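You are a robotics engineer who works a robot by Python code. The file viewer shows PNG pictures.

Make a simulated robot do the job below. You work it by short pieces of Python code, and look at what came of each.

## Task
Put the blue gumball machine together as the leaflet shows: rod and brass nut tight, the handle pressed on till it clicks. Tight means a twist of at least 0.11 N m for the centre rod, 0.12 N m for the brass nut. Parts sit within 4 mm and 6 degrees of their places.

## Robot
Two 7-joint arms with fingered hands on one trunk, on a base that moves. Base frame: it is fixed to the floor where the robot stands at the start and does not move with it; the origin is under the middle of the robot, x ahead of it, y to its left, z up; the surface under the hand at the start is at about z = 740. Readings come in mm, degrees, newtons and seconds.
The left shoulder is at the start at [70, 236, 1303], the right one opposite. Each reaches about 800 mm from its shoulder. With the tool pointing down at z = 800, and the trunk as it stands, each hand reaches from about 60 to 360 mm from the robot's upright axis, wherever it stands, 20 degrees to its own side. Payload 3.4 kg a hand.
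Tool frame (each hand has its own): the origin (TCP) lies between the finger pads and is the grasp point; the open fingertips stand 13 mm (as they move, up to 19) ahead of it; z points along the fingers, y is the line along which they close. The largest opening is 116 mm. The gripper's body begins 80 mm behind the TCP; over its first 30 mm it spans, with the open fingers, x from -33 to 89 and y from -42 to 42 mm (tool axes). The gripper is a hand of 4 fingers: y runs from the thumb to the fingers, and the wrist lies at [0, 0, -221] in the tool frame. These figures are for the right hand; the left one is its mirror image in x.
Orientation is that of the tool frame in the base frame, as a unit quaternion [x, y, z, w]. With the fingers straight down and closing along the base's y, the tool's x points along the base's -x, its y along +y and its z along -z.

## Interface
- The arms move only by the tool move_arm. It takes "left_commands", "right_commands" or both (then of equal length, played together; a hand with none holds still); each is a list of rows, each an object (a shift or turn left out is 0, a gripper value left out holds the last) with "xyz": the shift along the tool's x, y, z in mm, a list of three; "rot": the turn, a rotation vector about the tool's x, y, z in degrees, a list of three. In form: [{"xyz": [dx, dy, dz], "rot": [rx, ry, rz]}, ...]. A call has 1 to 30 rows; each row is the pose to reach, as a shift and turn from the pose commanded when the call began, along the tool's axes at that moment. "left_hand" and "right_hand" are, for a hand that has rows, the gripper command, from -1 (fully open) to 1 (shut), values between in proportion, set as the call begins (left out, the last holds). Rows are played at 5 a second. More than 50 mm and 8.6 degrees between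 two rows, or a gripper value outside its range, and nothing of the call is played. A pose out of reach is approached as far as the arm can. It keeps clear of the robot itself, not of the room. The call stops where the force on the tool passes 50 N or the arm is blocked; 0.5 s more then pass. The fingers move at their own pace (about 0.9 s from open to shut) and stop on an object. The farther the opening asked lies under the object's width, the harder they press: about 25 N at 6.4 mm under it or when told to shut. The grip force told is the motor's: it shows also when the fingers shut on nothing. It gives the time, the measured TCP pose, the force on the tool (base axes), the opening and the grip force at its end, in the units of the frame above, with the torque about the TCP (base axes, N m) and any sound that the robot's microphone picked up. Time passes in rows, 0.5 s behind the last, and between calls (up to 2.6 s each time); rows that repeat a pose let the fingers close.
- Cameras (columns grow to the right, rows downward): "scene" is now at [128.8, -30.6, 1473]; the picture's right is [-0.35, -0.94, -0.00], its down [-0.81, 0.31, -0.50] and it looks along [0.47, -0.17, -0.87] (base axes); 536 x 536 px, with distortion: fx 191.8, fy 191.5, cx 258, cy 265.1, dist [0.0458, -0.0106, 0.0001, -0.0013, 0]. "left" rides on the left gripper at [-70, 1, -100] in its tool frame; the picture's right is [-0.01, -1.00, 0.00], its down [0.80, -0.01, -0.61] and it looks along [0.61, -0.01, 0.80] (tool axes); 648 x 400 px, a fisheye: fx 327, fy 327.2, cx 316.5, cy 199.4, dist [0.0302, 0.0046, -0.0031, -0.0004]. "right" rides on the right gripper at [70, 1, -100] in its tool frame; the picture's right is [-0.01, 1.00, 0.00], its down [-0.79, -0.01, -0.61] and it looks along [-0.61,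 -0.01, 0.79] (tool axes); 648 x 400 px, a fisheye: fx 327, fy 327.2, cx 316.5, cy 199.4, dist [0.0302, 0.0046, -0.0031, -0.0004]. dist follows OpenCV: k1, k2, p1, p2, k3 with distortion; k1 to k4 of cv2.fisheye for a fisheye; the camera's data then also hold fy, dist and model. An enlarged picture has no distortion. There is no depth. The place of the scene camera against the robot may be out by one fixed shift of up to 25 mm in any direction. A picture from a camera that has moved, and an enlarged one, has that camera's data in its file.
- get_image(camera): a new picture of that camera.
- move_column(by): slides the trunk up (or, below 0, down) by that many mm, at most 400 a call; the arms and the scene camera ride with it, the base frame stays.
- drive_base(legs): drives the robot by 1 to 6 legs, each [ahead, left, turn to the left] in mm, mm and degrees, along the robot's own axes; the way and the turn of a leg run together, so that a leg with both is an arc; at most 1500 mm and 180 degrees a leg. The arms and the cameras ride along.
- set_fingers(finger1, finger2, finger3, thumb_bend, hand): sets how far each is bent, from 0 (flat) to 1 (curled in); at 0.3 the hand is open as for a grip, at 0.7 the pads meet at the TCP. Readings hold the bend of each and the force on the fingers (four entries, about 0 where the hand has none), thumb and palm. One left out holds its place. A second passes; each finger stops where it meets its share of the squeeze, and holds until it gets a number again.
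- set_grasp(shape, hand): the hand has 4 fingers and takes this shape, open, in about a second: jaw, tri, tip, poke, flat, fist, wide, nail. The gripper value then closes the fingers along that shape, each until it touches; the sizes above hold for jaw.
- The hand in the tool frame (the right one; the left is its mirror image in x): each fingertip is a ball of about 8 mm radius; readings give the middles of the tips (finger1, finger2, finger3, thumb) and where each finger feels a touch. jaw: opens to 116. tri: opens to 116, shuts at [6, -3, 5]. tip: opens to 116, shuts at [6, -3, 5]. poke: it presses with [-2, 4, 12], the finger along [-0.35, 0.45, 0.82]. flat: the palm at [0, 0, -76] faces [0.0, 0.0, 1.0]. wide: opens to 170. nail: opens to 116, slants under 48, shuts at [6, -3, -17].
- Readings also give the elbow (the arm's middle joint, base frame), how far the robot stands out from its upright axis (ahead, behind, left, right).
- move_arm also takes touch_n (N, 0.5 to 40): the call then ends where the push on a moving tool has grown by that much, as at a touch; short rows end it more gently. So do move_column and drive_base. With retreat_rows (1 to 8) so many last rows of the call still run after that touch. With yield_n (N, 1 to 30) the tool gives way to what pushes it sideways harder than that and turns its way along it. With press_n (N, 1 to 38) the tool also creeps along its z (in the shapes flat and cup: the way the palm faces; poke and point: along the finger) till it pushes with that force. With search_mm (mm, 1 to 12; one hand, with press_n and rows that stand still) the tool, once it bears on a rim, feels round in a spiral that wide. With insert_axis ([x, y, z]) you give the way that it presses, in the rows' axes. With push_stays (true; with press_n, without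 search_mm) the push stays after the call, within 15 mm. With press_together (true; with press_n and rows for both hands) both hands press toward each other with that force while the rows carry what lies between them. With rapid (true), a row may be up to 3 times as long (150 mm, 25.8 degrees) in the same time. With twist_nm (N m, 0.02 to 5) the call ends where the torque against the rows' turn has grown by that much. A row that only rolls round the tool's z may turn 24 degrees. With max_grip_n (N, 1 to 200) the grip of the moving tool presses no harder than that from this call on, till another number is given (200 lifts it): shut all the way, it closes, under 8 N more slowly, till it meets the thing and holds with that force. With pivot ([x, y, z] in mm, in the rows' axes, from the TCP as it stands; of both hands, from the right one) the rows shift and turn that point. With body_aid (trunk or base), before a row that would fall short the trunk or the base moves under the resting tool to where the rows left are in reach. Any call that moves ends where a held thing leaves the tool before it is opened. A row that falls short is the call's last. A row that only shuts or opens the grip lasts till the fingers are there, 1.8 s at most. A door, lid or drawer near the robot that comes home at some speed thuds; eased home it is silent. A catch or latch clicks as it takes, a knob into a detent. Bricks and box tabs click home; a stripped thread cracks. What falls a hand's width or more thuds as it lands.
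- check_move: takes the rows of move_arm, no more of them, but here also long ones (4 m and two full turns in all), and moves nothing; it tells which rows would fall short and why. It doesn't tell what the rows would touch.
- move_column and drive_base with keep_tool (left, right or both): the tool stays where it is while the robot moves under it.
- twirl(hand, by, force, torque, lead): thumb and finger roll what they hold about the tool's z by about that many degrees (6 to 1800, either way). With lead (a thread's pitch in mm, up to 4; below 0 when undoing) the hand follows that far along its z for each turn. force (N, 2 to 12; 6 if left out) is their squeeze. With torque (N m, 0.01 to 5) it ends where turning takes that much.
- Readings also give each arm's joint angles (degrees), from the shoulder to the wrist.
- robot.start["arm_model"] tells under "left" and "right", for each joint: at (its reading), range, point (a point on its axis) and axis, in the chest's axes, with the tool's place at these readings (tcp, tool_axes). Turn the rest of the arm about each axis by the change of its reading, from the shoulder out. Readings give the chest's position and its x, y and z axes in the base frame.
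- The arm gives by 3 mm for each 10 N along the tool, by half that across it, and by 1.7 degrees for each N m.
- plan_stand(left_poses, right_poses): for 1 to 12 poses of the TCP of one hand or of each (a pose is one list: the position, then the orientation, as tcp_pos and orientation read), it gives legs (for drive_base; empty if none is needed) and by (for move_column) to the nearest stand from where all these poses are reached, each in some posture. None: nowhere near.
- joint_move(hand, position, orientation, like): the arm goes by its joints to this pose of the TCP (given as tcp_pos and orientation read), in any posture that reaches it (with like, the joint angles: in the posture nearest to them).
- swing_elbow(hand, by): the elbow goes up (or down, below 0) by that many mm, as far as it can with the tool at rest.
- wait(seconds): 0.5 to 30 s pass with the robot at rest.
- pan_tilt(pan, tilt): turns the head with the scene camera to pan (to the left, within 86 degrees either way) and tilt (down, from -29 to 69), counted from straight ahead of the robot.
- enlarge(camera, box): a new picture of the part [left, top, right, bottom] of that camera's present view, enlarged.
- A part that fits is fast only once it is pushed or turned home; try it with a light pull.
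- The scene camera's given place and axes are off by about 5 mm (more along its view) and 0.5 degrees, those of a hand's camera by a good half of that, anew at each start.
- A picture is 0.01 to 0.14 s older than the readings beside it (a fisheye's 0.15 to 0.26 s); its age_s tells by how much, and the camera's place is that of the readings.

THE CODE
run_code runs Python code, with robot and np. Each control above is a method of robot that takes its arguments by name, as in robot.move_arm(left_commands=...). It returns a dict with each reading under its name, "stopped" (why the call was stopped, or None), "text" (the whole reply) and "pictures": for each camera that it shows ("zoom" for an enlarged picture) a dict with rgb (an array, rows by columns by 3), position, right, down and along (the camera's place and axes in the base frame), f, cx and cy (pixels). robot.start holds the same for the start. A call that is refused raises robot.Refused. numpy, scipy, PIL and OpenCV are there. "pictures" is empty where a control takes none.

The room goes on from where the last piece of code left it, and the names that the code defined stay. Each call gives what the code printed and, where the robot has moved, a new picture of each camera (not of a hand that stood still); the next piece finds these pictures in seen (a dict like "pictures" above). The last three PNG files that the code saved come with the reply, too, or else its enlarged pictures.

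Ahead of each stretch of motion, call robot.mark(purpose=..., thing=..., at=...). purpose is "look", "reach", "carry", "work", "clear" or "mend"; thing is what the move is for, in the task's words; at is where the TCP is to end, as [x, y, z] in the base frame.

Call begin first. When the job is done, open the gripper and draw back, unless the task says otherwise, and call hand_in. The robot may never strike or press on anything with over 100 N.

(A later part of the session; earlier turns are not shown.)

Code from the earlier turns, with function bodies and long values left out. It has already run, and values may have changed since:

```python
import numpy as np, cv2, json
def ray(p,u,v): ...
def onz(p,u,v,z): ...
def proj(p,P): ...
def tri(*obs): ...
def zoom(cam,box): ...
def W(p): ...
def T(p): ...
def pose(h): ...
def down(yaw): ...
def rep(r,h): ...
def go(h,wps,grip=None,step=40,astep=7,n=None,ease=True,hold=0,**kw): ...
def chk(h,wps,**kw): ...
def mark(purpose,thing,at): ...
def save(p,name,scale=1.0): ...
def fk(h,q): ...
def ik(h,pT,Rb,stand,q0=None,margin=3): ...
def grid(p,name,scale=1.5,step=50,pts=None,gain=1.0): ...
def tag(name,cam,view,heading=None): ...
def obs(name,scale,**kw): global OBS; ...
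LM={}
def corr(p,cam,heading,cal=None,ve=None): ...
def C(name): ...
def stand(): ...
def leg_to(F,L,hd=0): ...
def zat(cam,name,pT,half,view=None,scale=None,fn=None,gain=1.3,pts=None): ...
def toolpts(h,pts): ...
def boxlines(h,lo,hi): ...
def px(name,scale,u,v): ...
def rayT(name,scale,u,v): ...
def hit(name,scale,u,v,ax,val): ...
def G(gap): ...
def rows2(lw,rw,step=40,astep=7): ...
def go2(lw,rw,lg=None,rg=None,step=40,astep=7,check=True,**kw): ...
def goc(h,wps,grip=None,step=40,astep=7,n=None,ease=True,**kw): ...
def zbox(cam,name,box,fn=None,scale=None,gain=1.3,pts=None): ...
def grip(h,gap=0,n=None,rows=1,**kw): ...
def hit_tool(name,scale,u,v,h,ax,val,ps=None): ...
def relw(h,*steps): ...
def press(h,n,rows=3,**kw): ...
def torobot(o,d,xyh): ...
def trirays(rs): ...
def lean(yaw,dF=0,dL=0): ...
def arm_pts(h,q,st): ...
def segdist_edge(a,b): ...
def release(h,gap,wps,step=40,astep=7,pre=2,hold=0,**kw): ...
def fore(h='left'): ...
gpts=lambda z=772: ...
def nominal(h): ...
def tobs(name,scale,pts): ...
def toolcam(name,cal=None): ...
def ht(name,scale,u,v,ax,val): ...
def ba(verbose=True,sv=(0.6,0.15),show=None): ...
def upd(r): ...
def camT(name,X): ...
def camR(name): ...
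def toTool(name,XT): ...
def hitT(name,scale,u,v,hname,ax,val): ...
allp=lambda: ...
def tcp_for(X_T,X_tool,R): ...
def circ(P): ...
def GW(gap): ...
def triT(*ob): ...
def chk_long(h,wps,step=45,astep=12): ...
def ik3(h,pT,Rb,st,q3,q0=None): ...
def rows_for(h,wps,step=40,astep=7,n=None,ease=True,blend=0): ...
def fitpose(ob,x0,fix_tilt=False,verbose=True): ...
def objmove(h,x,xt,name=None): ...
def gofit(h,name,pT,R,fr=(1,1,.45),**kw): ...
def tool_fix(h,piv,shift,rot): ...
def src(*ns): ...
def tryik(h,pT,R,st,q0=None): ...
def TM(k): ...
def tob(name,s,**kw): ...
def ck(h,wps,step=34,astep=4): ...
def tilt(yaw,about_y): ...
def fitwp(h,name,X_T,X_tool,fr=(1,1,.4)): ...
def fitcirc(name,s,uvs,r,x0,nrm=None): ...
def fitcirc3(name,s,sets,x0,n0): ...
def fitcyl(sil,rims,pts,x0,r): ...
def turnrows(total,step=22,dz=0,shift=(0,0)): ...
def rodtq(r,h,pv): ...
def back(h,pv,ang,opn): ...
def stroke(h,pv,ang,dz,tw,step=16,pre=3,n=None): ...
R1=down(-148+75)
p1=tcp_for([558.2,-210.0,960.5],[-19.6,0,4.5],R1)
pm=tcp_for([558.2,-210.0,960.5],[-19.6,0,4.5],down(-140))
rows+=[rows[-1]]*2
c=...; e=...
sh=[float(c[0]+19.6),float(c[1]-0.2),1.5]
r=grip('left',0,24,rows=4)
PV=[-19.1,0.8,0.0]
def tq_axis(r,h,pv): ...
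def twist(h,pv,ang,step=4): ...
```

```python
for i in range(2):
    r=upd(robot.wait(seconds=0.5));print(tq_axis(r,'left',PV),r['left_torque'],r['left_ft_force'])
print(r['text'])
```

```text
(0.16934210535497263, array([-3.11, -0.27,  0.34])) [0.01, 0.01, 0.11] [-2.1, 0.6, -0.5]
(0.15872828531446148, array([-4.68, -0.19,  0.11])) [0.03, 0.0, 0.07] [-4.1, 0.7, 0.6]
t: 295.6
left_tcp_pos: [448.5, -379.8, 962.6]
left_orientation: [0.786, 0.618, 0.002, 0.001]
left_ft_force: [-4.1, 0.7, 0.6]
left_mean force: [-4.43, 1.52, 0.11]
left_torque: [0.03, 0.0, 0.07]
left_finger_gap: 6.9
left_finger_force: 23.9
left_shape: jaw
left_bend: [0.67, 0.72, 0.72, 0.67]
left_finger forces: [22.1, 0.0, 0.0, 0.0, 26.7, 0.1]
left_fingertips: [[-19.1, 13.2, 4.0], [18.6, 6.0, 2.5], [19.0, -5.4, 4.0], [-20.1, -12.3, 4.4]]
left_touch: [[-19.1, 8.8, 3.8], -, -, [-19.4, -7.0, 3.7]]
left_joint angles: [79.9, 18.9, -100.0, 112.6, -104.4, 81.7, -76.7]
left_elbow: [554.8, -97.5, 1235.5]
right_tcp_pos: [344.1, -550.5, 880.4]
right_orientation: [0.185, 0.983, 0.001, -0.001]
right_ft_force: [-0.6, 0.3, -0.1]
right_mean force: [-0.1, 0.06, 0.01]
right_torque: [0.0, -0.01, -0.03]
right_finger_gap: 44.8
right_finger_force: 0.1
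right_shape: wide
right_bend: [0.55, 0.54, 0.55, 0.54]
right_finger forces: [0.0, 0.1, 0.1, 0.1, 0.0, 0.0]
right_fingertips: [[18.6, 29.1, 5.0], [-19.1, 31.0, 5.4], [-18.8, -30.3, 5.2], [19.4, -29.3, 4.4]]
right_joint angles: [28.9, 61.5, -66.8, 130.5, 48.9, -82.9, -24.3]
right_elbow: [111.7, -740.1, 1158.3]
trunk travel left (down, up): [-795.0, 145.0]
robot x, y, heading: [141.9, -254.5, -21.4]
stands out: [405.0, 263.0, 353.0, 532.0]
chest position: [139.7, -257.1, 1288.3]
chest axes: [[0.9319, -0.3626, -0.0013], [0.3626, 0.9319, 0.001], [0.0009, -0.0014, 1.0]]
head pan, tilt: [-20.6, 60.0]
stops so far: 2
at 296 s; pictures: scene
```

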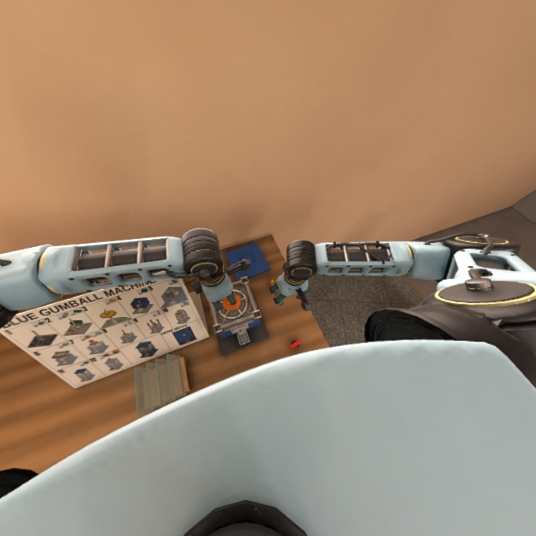

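```python
PT={k:LM[k].copy() for k in('P1','P2','P3','P4')}
RP=down(90.4);GX=np.array([-19.3,0,4.5])
def ppost(k,dz=0): return tcp_for([PT[k][0],PT[k][1],855.0+dz],GX,RP)
p0,R0=pose('left');pt=T(p0)
lw=[(W(pt+[-2,22,22]),R0),(W([565,-160,1035]),down(-50)),(W([680,-170,1040]),down(20)),(W([765,-130,975]),down(70)),(ppost('P1',55),RP),(ppost('P1',30),RP)]
rw=[(W([505,-440,900]),down(0))]
mark('reach','post',ppost('P1'))
lr=[{'xyz':[0,0,0]}]*2+rows_for('left',lw,36,8.4);lr+=[lr[-1]]
rr=rows_for('right',rw,n=8);rr+=[rr[-1]]*(len(lr)-8)
c=robot.check_move(left_commands=lr[:30],right_commands=rr[:30]);print(len(lr),c['text'][:200])
if 'short' not in c['text'] and len(lr)<=30:
    r=upd(robot.move_arm(left_commands=lr,right_commands=rr,left_hand=G(32)));rep(r,'left');fore()
    zbox('left','l73_p',[220,0,420,200],fn='/tmp/a.png')
    zat('scene','s73_box',(557,-210,900),42,fn='/tmp/b.png')
```

```text
27 every row is in reach
left fingertips at the last pose, as now bent (base frame): [[693.0, -354.0, 886.0], [687.0, -392.0, 887.0], [696.0, -396.0, 886.0], [717.0, -362.0, 886.0]]
right fingertips at t
[left] t=302.6 stop=None T=[786.49 -94.89 892.9 ] yaw=90.1 zax=[0.002, -0.001, -1.0] F=[ 1.19 -0.29 -0.2 ] tq=[0.01 0.03 0.  ] gap=33.8 gf=0.1 ff=[0.1, 0.0, 0.0, 0.1, 0.1, 0.0] q=[70.9, 12.8, -90.6, 53.5, -102.4, 75.1, 42.4]
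    left joints allow a turn about the tool's z of: [210.0, -130.0] | right joints allow a turn about the tool's z of: [200.0, -140.0] | stops so far: 2
   elbow [ 550.51   81.76 1197.5 ] wrist [ 784.72  -92.31 1116.54] forearm axis to leaflet edge 150.0
at 303 s; pictures: scene, right, left, a.png, b.png
```

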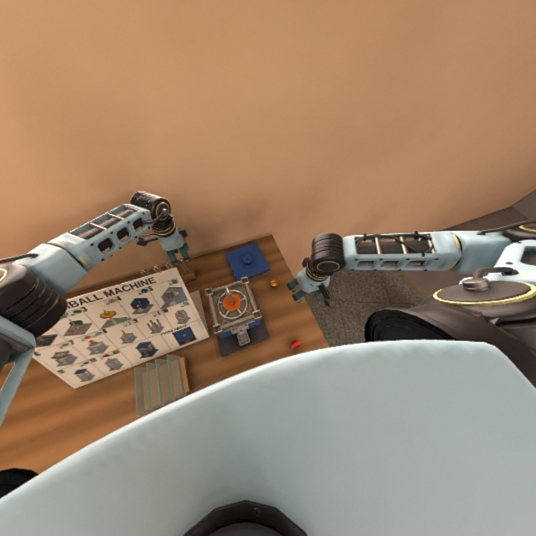

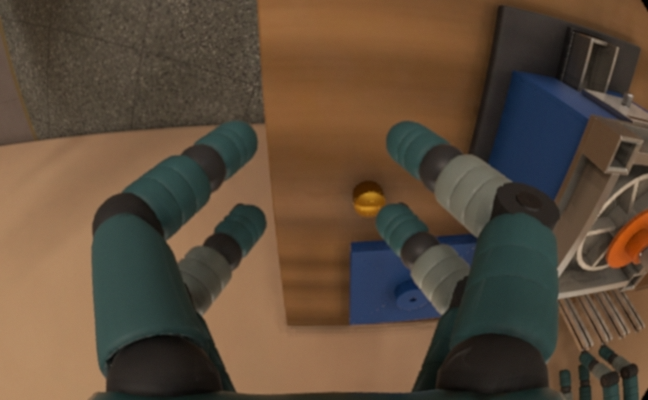

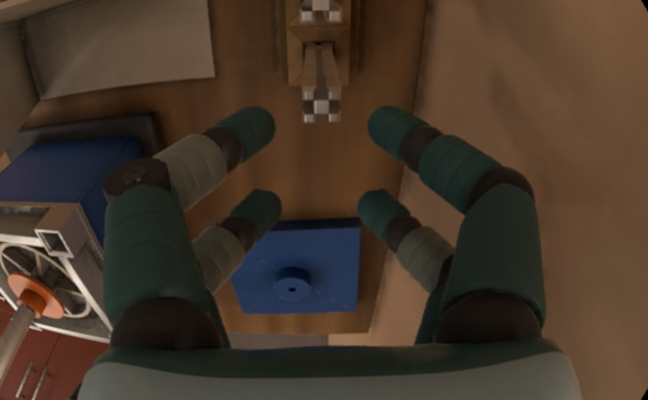

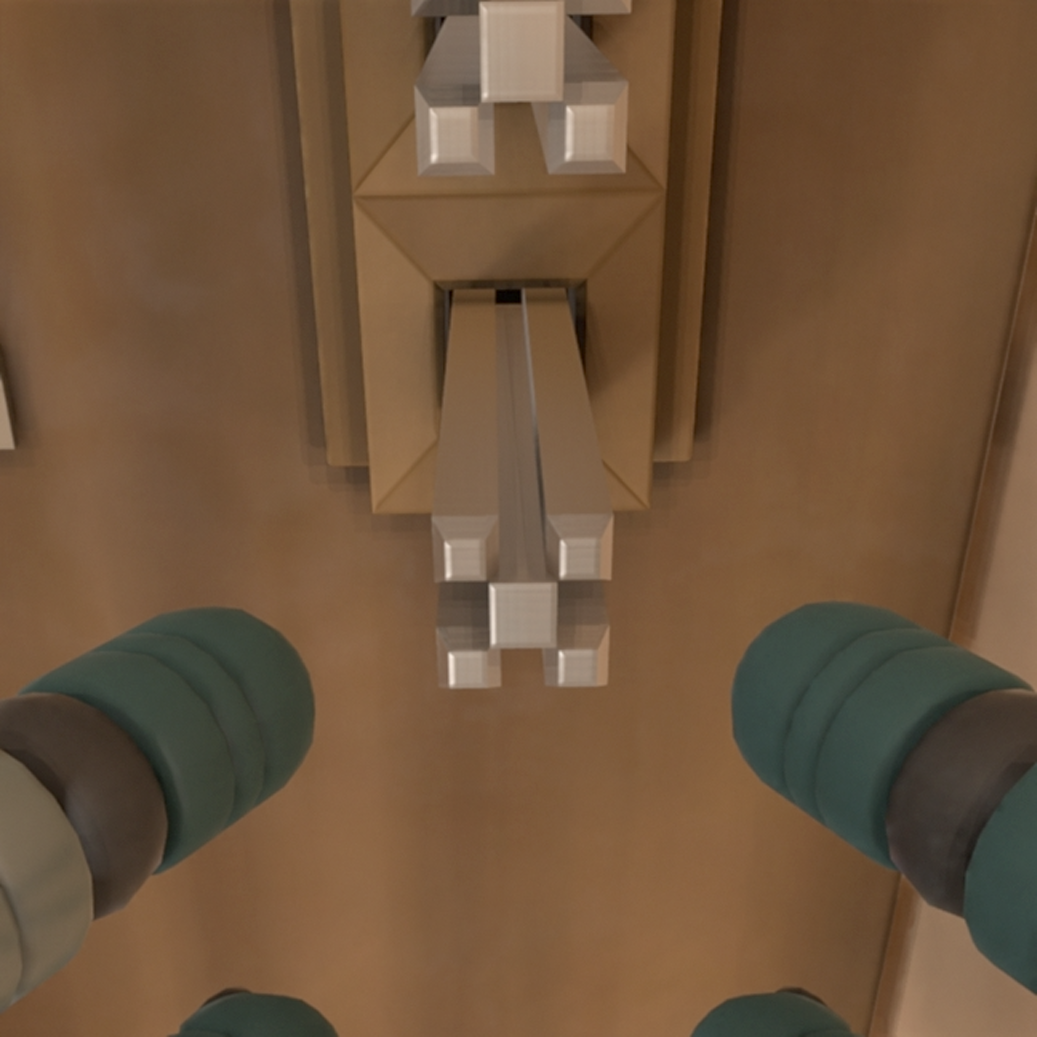

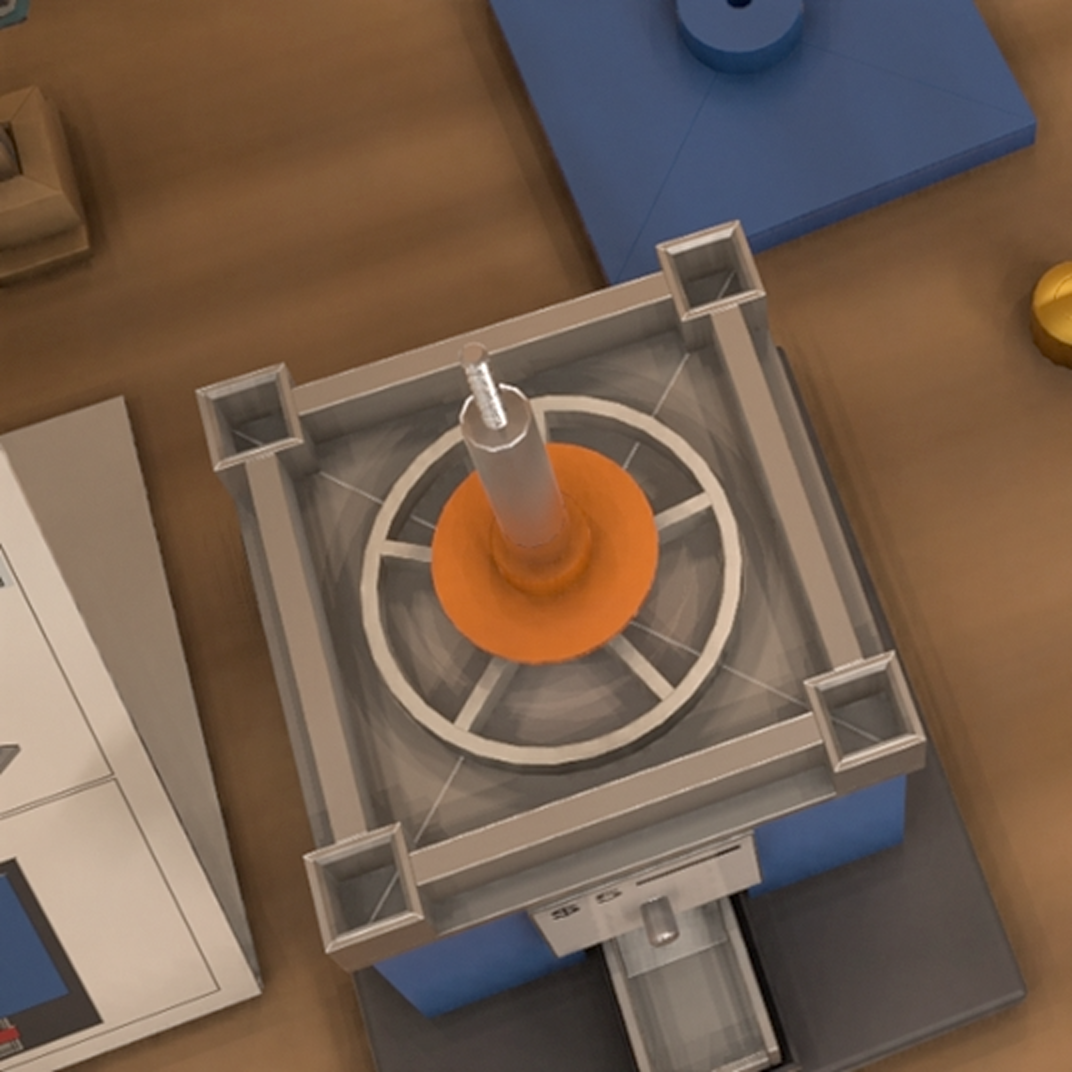

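```python
obs('l73_p',1.6,P1=(523,615),P2=(521,51))
ba(sv=(1.1,0.15),verbose=False);print(LM['P1'],LM['P2'],toTool('l73_p',LM['P1']))
def pick_post(name,k,uv):
    X=hit(name,1.6,*uv,2,867.5);print('post',X)
    wps=fitwp('left',name,[X[0],X[1],855.0],GX,fr=(1,1,.4))
    r=goc('left',wps,step=12,grip=G(26))
    r=grip('left',0,14,rows=3);return r
r=pick_post('l73_p','P1',(523,615))
zbox('left','l74_p',[220,30,420,230],fn='/tmp/a.png')
```

```text
[787.67 -76.63 868.48] [787.01 -34.53 868.45] [-19.42  -0.44  24.3 ]
post [787.76 -76.98 867.5 ]
left d [  0.5  -0.3 -33.3]
[left] t=303.8 stop=None T=[786.58 -97.86 857.7 ] yaw=90.1 zax=[0.0, 0.0, -1.0] F=[ 0.37 -0.39 -0.5 ] tq=[-0.04  0.01  0.04] gap=26.7 gf=0.0 ff=[0.0, 0.0, 0.0, 0.1, 0.0, 0.0] q=[67.7, 8.9, -91.3, 45.8, -103.0, 71.3, 39.3]
    left joints allow a turn about the tool's z of: [210.0, -130.0] | stops so far: 2
[left] t=305.5 stop=None T=[786.76 -97.79 857.5 ] yaw=90.1 zax=[0.002, -0.001, -1.0] F=[-0.22  0.02  0.  ] tq=[-0.04  0.03  0.06] gap=8.3 gf=14.2 ff=[6.6, 0.1, 0.0, 0.0, 6.6, 0.1] q=[67.7, 9.0, -91.3, 45.8, -103.0, 71.3, 39.3]
    left joints allow a turn about the tool's z of: [210.0, -130.0] | stops so far: 2
   tips [[-19.2, 14.0, 3.6], [18.5, 3.9, 3.3], [19.1, -6.0, 3.7], [-19.5, -11.5, 4.2]]
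at 306 s; pictures: scene, left, a.png
```

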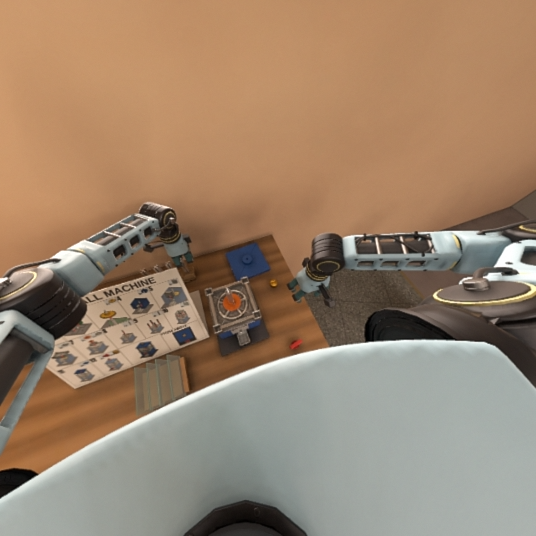

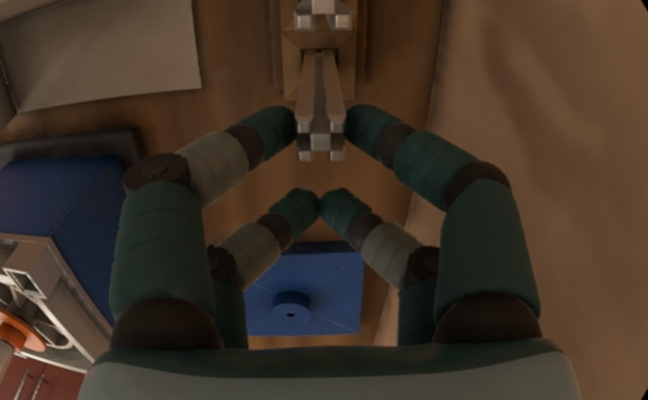

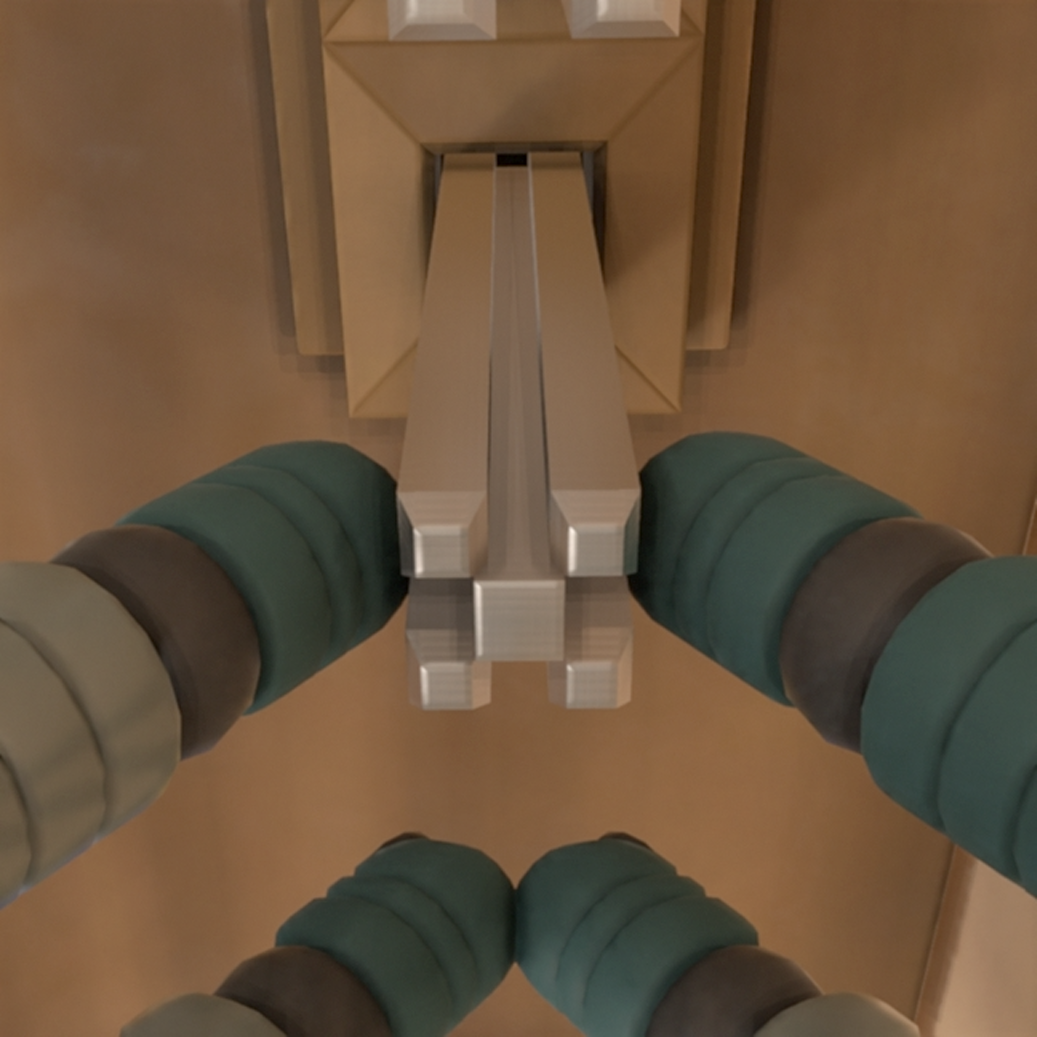

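```python
def sock(k): return np.mean([LM['S'+k+'_'+c] for c in('fl','fr','nl','nr')],0)
SC=np.mean([sock(k) for k in('FL','FR','NL','NR')],0);print(SC,[sock(k).round(1) for k in('FL','FR','NL','NR')])
RS=down(89.1)
def carry_post(k,mid,hov=8):
    s=sock(k);pe=tcp_for([s[0],s[1],881.5+hov],[-20,0.3,108],RS)
    p0,R0=pose('left');pt=T(p0)
    mark('carry','post',pe-[0,0,hov+22])
    wps=[(W(pt+[0,0,30]),R0),(W(pt+[0,0,45]),R0)]+[(W(m),RS) for m in mid]+[(pe+[0,0,10],RS),(pe,RS)]
    return goc('left',wps,step=36,astep=6,hold=2)
r=carry_post('NR',[[770,-160,960],[690,-270,1005],[560,-295,1012]])
zbox('left','l75_p',[220,0,420,200],fn='/tmp/a.png')
zat('scene','s75_p',(494,-271,895),18,fn='/tmp/b.png')
zat('right','r75_p',(494,-271,890),40,fn='/tmp/c.png')
```

```text
[ 557.4  -209.92  881.52] [array([ 620.6, -149. ,  881.4]), array([ 618.4, -273. ,  881.4]), array([ 496.4, -146.8,  881.6]), array([ 494.3, -270.8,  881.7])]
[left] t=309.1 stop=None T=[ 494.45 -289.25  997.6 ] yaw=89.4 zax=[-0.001, -0.002, -1.0] F=[ 0.03 -0.63 -0.3 ] tq=[ 0.01 -0.03  0.04] gap=7.0 gf=13.9 ff=[36.8, 0.1, 0.0, 0.0, 12.0, 0.0] q=[76.0, -1.9, -93.0, 105.1, -104.3, 91.0, 106.5]
    left joints allow a turn about the tool's z of: [280.0, -80.0] | stops so far: 2
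at 309 s; pictures: scene, left, a.png, b.png, c.png
```

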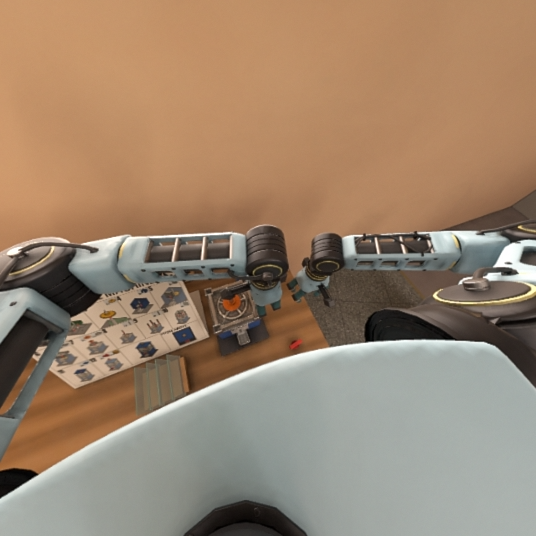

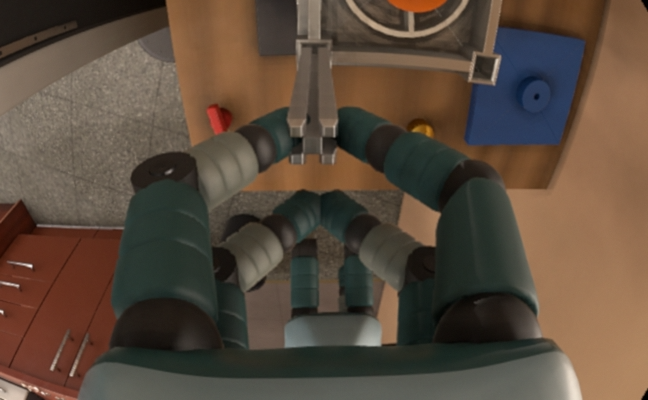

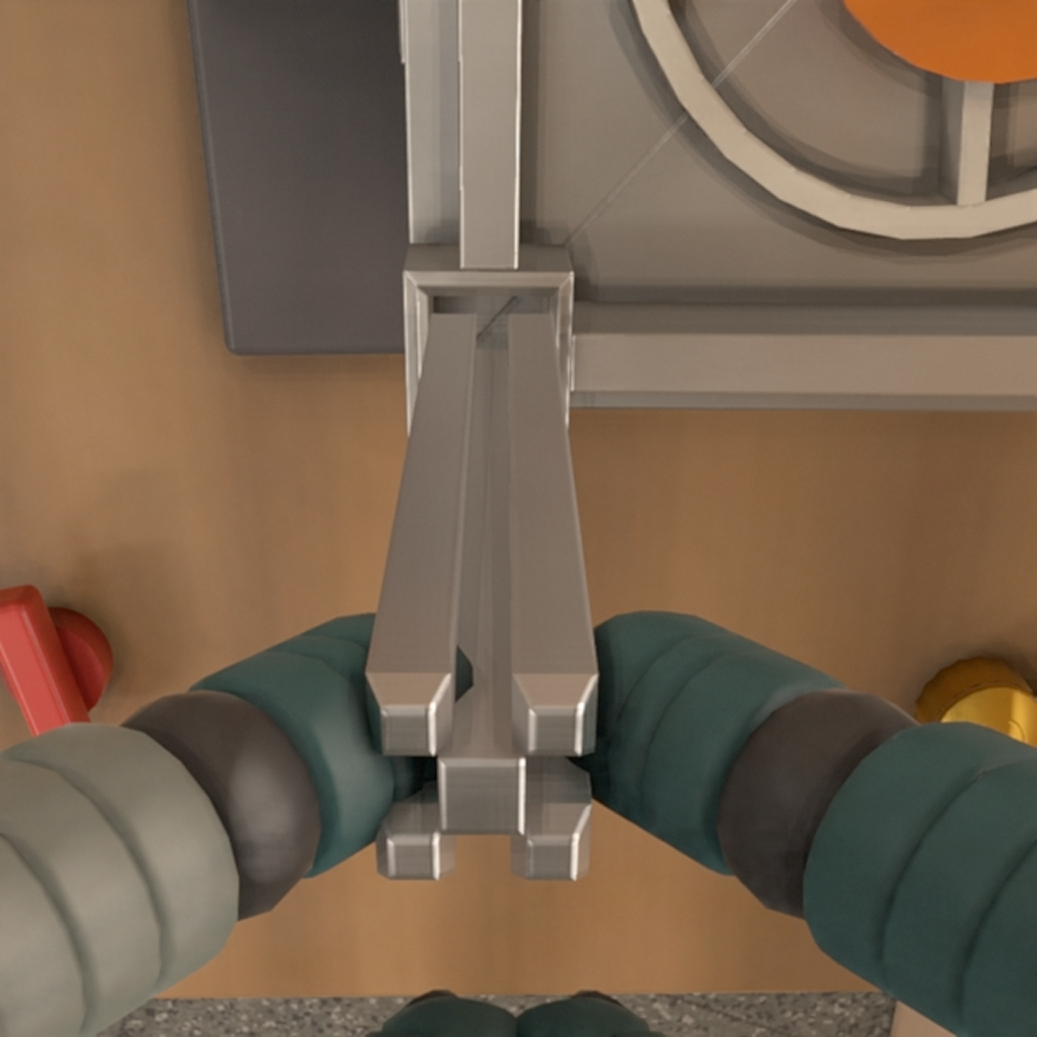

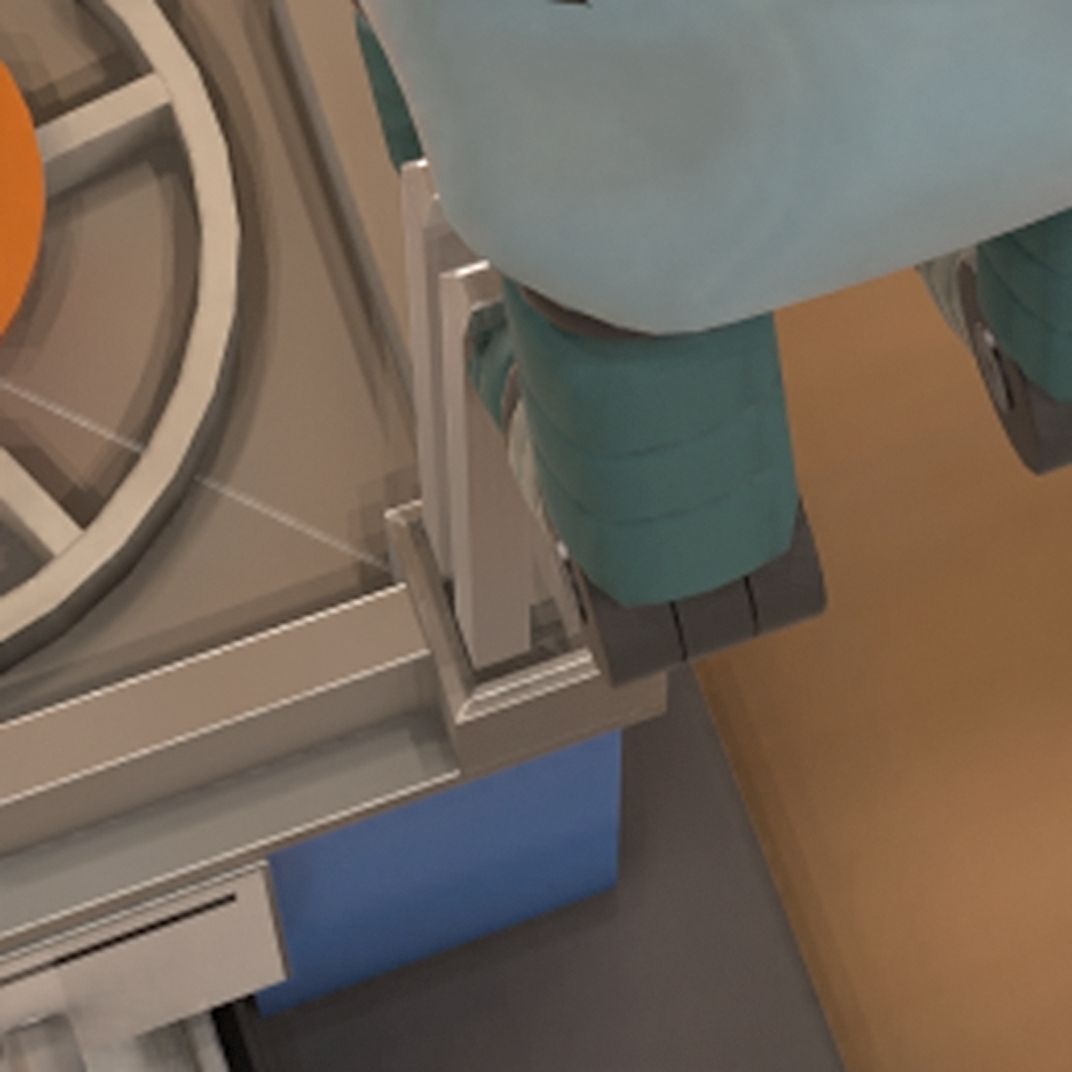

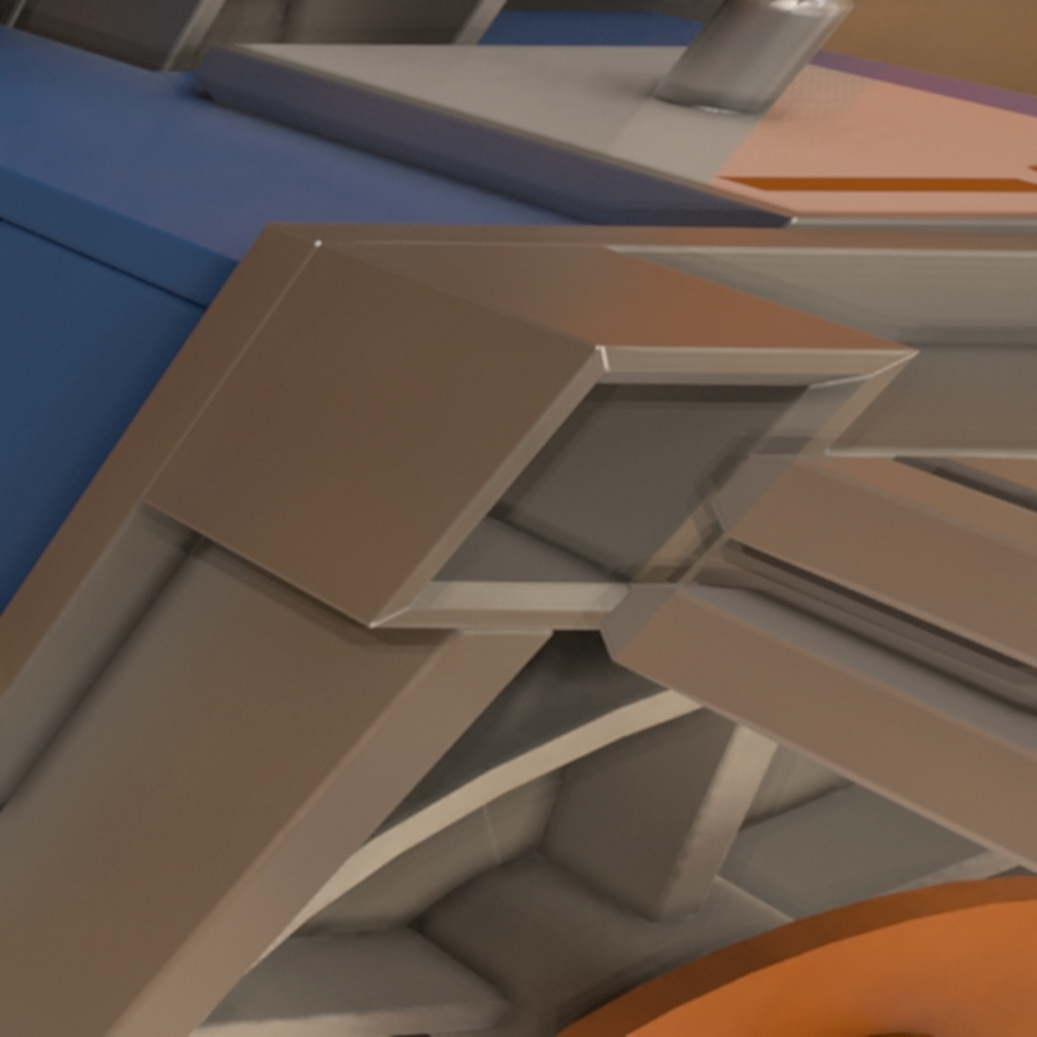

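```python
def align_post(name,sL,sR,pL,pR):
    """socket's top outer corners and the post's lowest full-width corners, on the camera's side (left, right in the picture)"""
    a=[hit(name,1.6,*uv,2,881.6) for uv in(sL,sR)];w=np.linalg.norm(a[1]-a[0])
    zs=np.arange(880,915,.1);ws=[np.linalg.norm(hit(name,1.6,*pR,2,z)-hit(name,1.6,*pL,2,z)) for z in zs]
    zt=camT(name,[0,0,0])[2]-105
    b=[hit(name,1.6,*uv,2,zt) for uv in(pL,pR)]
    u=(a[1]-a[0])/w;nrm=np.array([u[1],-u[0],0]);nrm*=np.sign(nrm@(np.mean(a,0)-T(C(name)['position'])))
    sc=np.mean(a,0)+nrm*w/2;pc=np.mean(b,0)+nrm*8;ub=b[1]-b[0]
    dy=np.degrees(np.arctan2(u[1],u[0])-np.arctan2(ub[1],ub[0]))
    print('socket w',w.round(1),sc.round(1),'post w',np.linalg.norm(ub).round(1),pc.round(1),'d',(sc-pc).round(1),'dyaw',dy.round(1));return sc-pc,dy
d,dy=align_post('l75_p',(404,271),(573,272),(433,314),(551,314))
print(triT(('l75_p',1.6,(433,314)),('s75_p',2,(478,671))), 'top',camT('l75_p',ht('l75_p',1.6,482,796,2,-10)))
print([hit('r75_p',1.6,*uv,2,892.5).round(1) for uv in[(617,660),(797,458)]],[hit('r75_p',1.6,*uv,2,881.6).round(1) for uv in[(368,627),(599,346),(918,351)]])
```

```text
socket w 22.9 [ 494.  -270.4  881.6] post w 15.4 [ 494.4 -269.9  893.5] d [ -0.5  -0.5 -11.9] dyaw -0.3
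(array([ 486.5, -263. ,  885.9]), [0.3, 0.3]) top [ 493.57 -270.52 1008.38]
[array([ 502.6, -276.3,  892.5]), array([ 486.5, -276.7,  892.5])] [array([ 506.4, -281.8,  881.6]), array([ 483. , -281.6,  881.6]), array([ 483.5, -258.2,  881.6])]
at 309 s; pictures: none, as the robot has not moved
```

```python
r=go('left',relw('left',([-0.3,0,-4],0),([-0.3,0,-33],0)),step=5,touch_n=4,ease=False)
zbox('left','l76_p',[220,0,420,200],fn='/tmp/a.png')
zat('right','r76_p',(494,-271,890),40,fn='/tmp/c.png')
```

```text
[left] t=311.4 stop=stopped in row 7 (left hand): the force on the tool changed by as much as was asked; the commanded pose now lies on the row's line, as far along as the tool got T=[ 495.22 -291.52  968.6 ] yaw=89.3 zax=[-0.003, -0.001, -1.0] F=[-0.15 -0.17  1.1 ] tq=[ 0.03 -0.01 -0.03] gap=7.1 gf=14.2 ff=[37.7, 0.0, 0.0, 0.1, 13.1, 0.0] q=[73.7, -2.1, -96.4, 102.8, -107.1, 88.0, 105.4]
    left joints allow a turn about the tool's z of: [280.0, -70.0] | stops so far: 2 | stopped in row 7 (left hand): the force on the tool changed by as much as was asked; the commanded pose now lies on the row's line, as far along as the tool got
at 311 s; pictures: scene, left, a.png, c.png
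```

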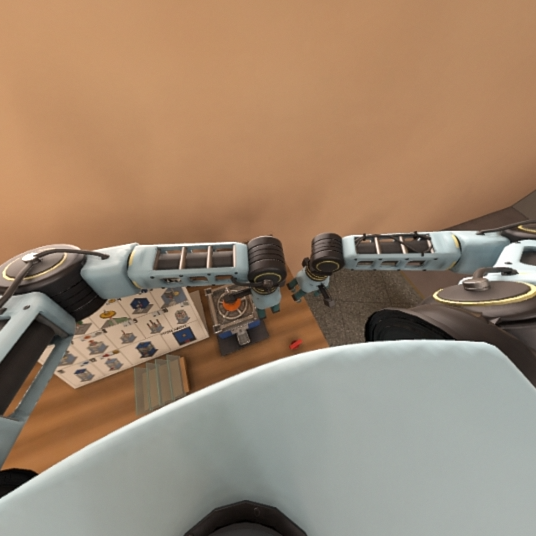

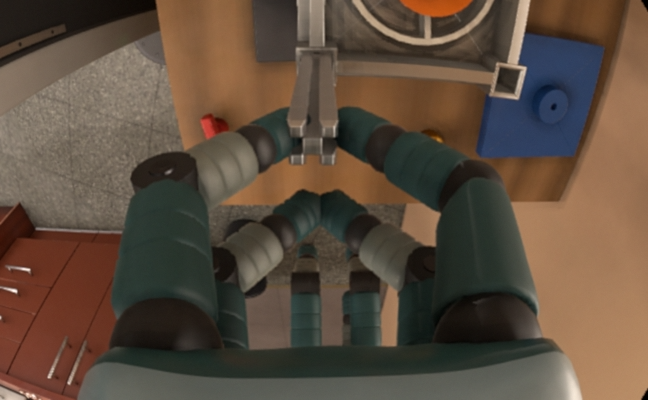

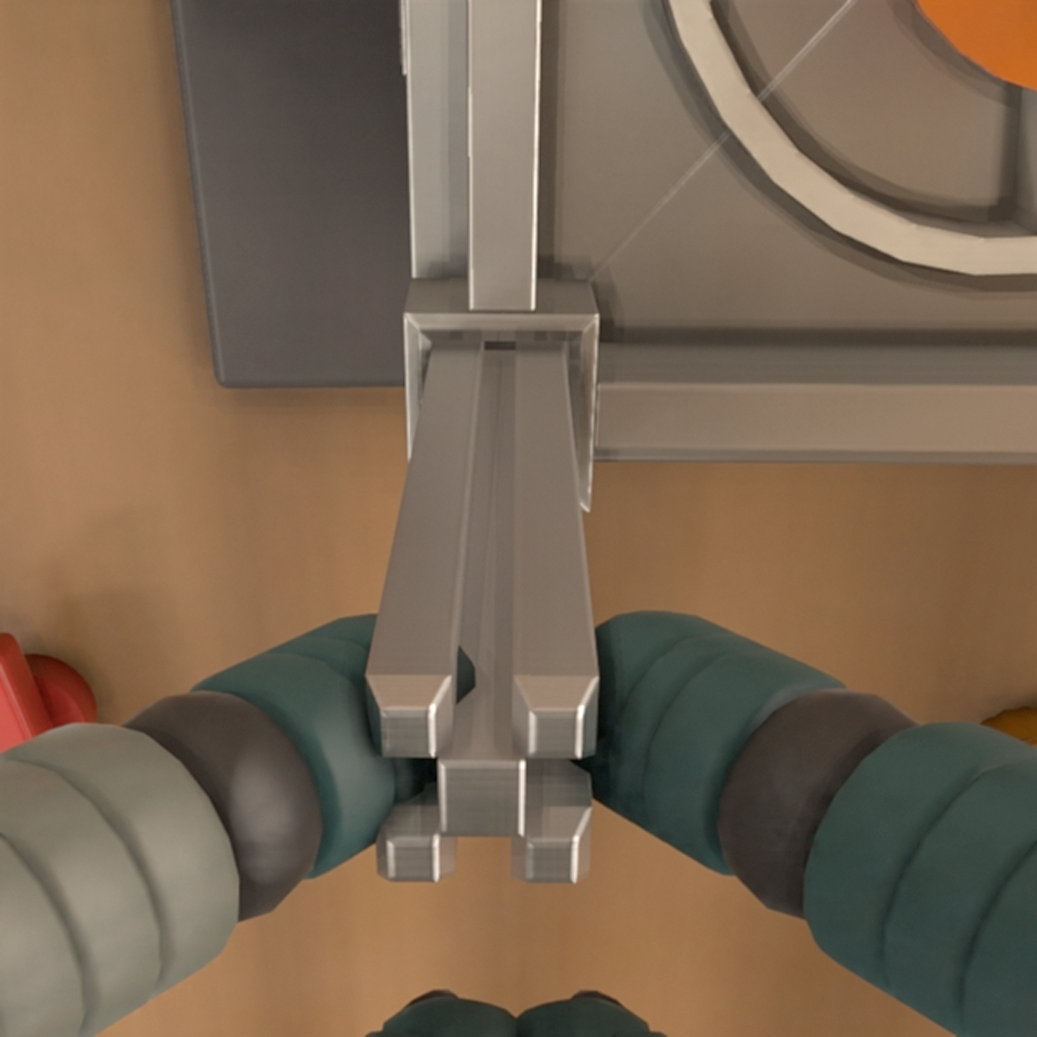

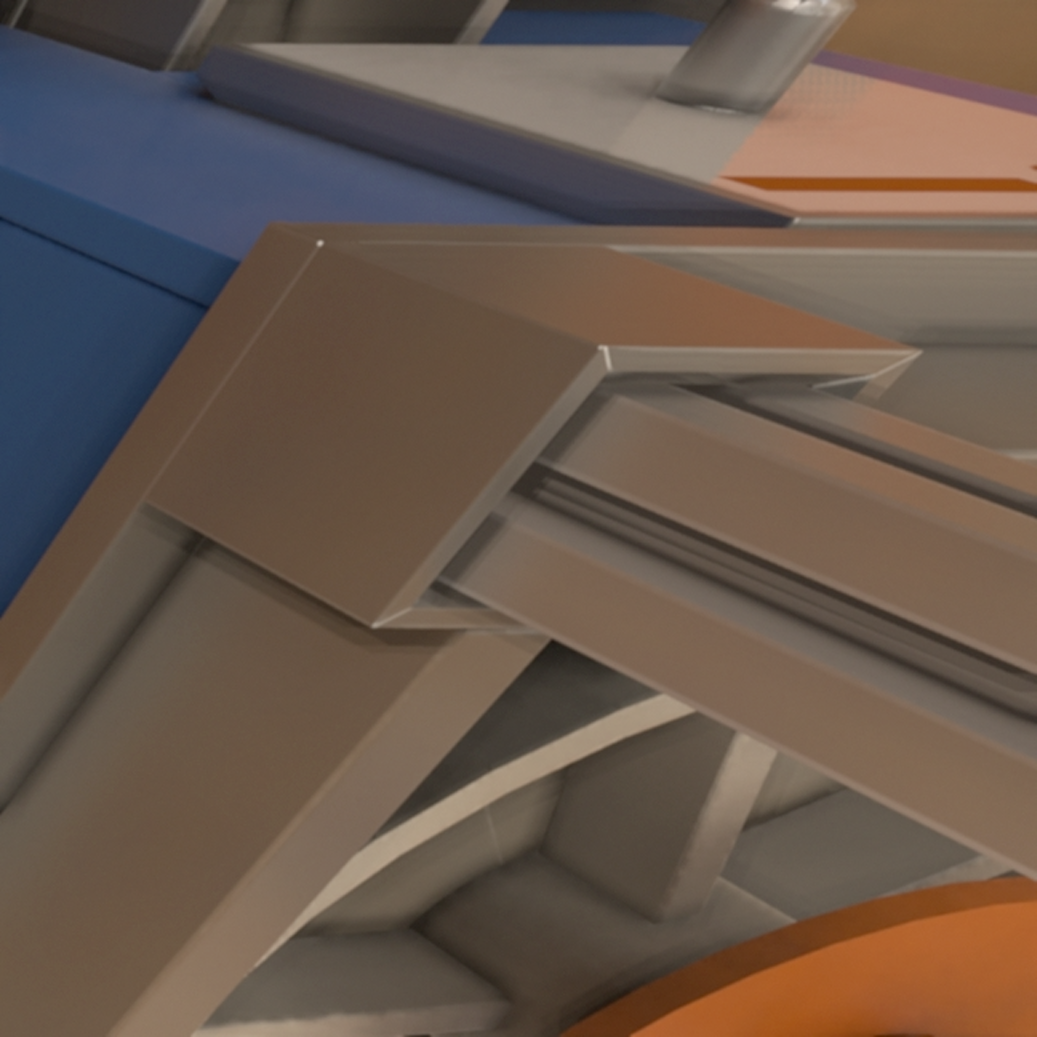

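```python
mark('clear','post',W([500,-290,1010]))
r=grip('left',30,rows=1)
zbox('left','l77_p',[220,0,420,200],fn='/tmp/a.png')
```

```text
[left] t=313.8 stop=None T=[ 497.2  -290.54  968.  ] yaw=89.3 zax=[-0.003, -0.001, -1.0] F=[-0.35  0.08  0.1 ] tq=[ 0.02 -0.    0.  ] gap=29.4 gf=0.1 ff=[0.0, 0.1, 0.0, 0.0, 0.1, 0.0] q=[73.6, -2.1, -96.5, 102.8, -107.2, 87.9, 105.4]
    left joints allow a turn about the tool's z of: [280.0, -70.0] | stops so far: 2
   tips [[-18.0, 24.9, 4.3], [18.2, 22.4, 5.0], [18.8, -22.8, 5.0], [-19.0, -23.8, 5.1]]
at 314 s; pictures: scene, left, a.png
```

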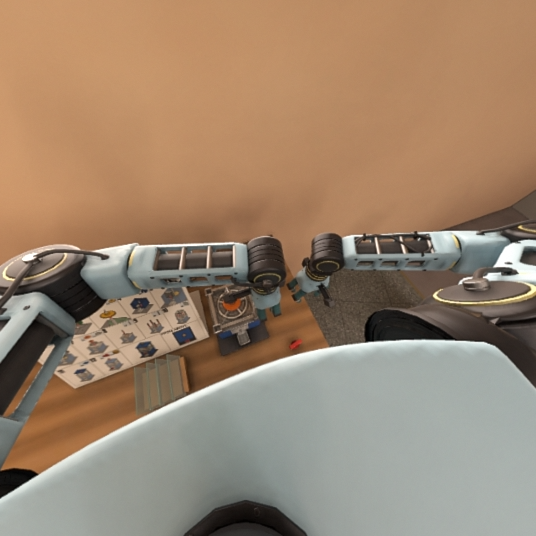

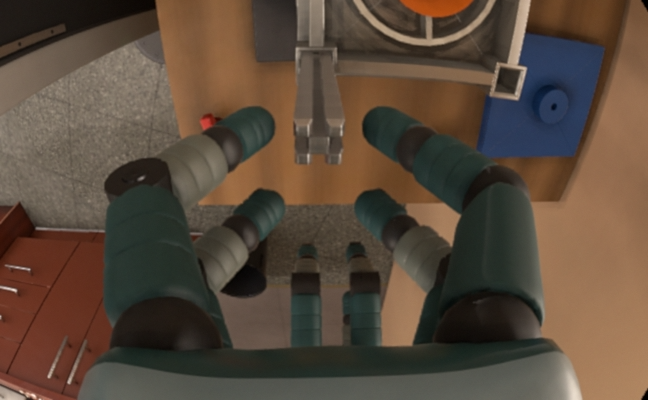

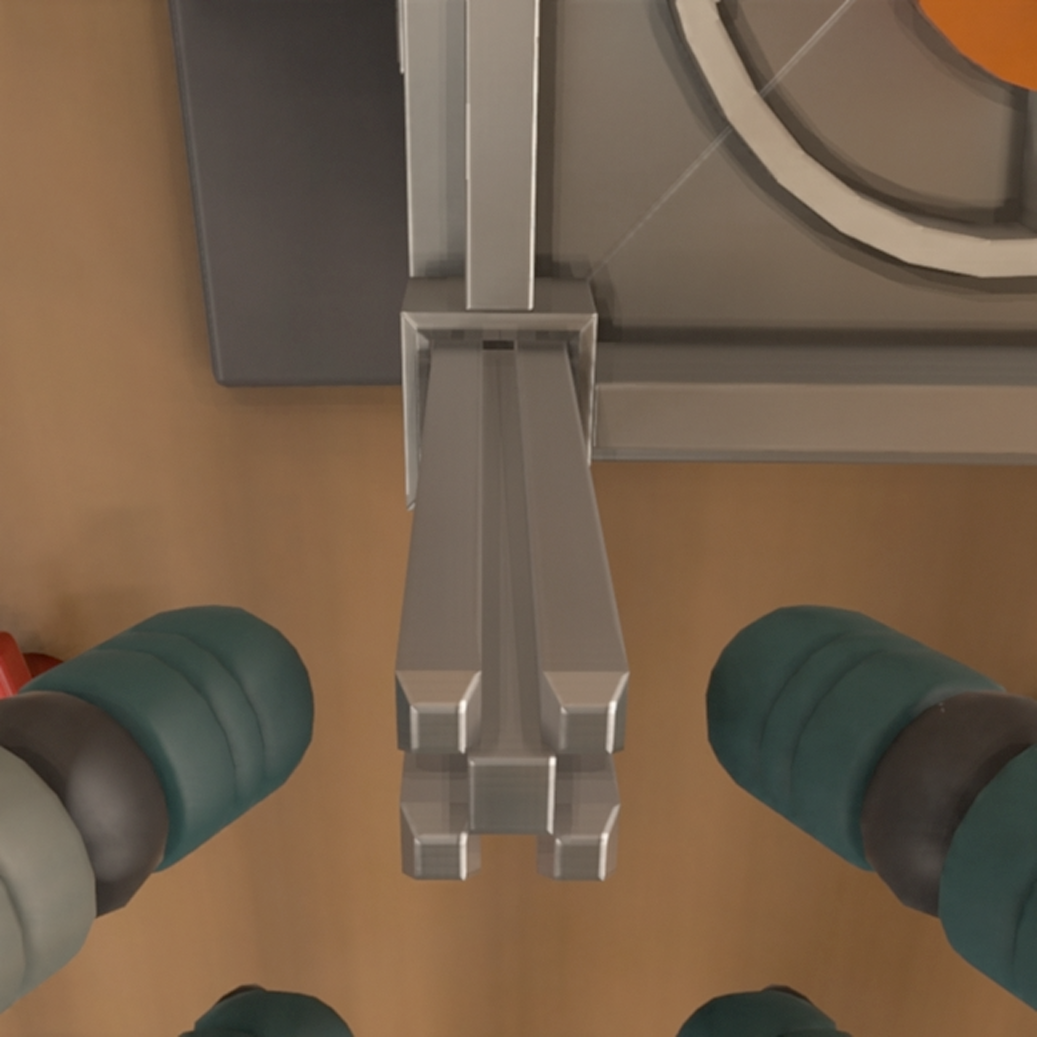

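```python
def to_post(k,mid,name,pre=0):
    p0,R0=pose('left');pt=T(p0)
    mark('reach','post',ppost(k))
    wps=[(W(pt+[0,0,32]),R0)]+[(W(m),RP) for m in mid]+[(ppost(k,52),RP),(ppost(k,30),RP)]
    r=release('left',32,wps,step=40,pre=pre,hold=1);fore()
    zbox('left',name,[220,0,420,200],fn='/tmp/a.png')
to_post('P2',[[580,-290,1012],[700,-250,1000],[775,-130,945]],'l78_p')
```

```text
[left] t=318.0 stop=None T=[785.38 -53.78 890.2 ] yaw=90.3 zax=[-0.003, -0.001, -1.0] F=[-0.28 -0.11 -0.4 ] tq=[-0.04 -0.01  0.01] gap=32.2 gf=0.1 ff=[0.0, 0.0, 0.1, 0.0, 0.0, 0.1] q=[71.0, 19.9, -91.2, 58.6, -101.5, 74.1, 40.8]
    left joints allow a turn about the tool's z of: [210.0, -130.0] | stops so far: 2
   elbow [ 542.4   117.13 1202.8 ] wrist [ 783.97  -49.98 1114.02] forearm axis to leaflet edge 149.0
at 318 s; pictures: scene, left, a.png
```

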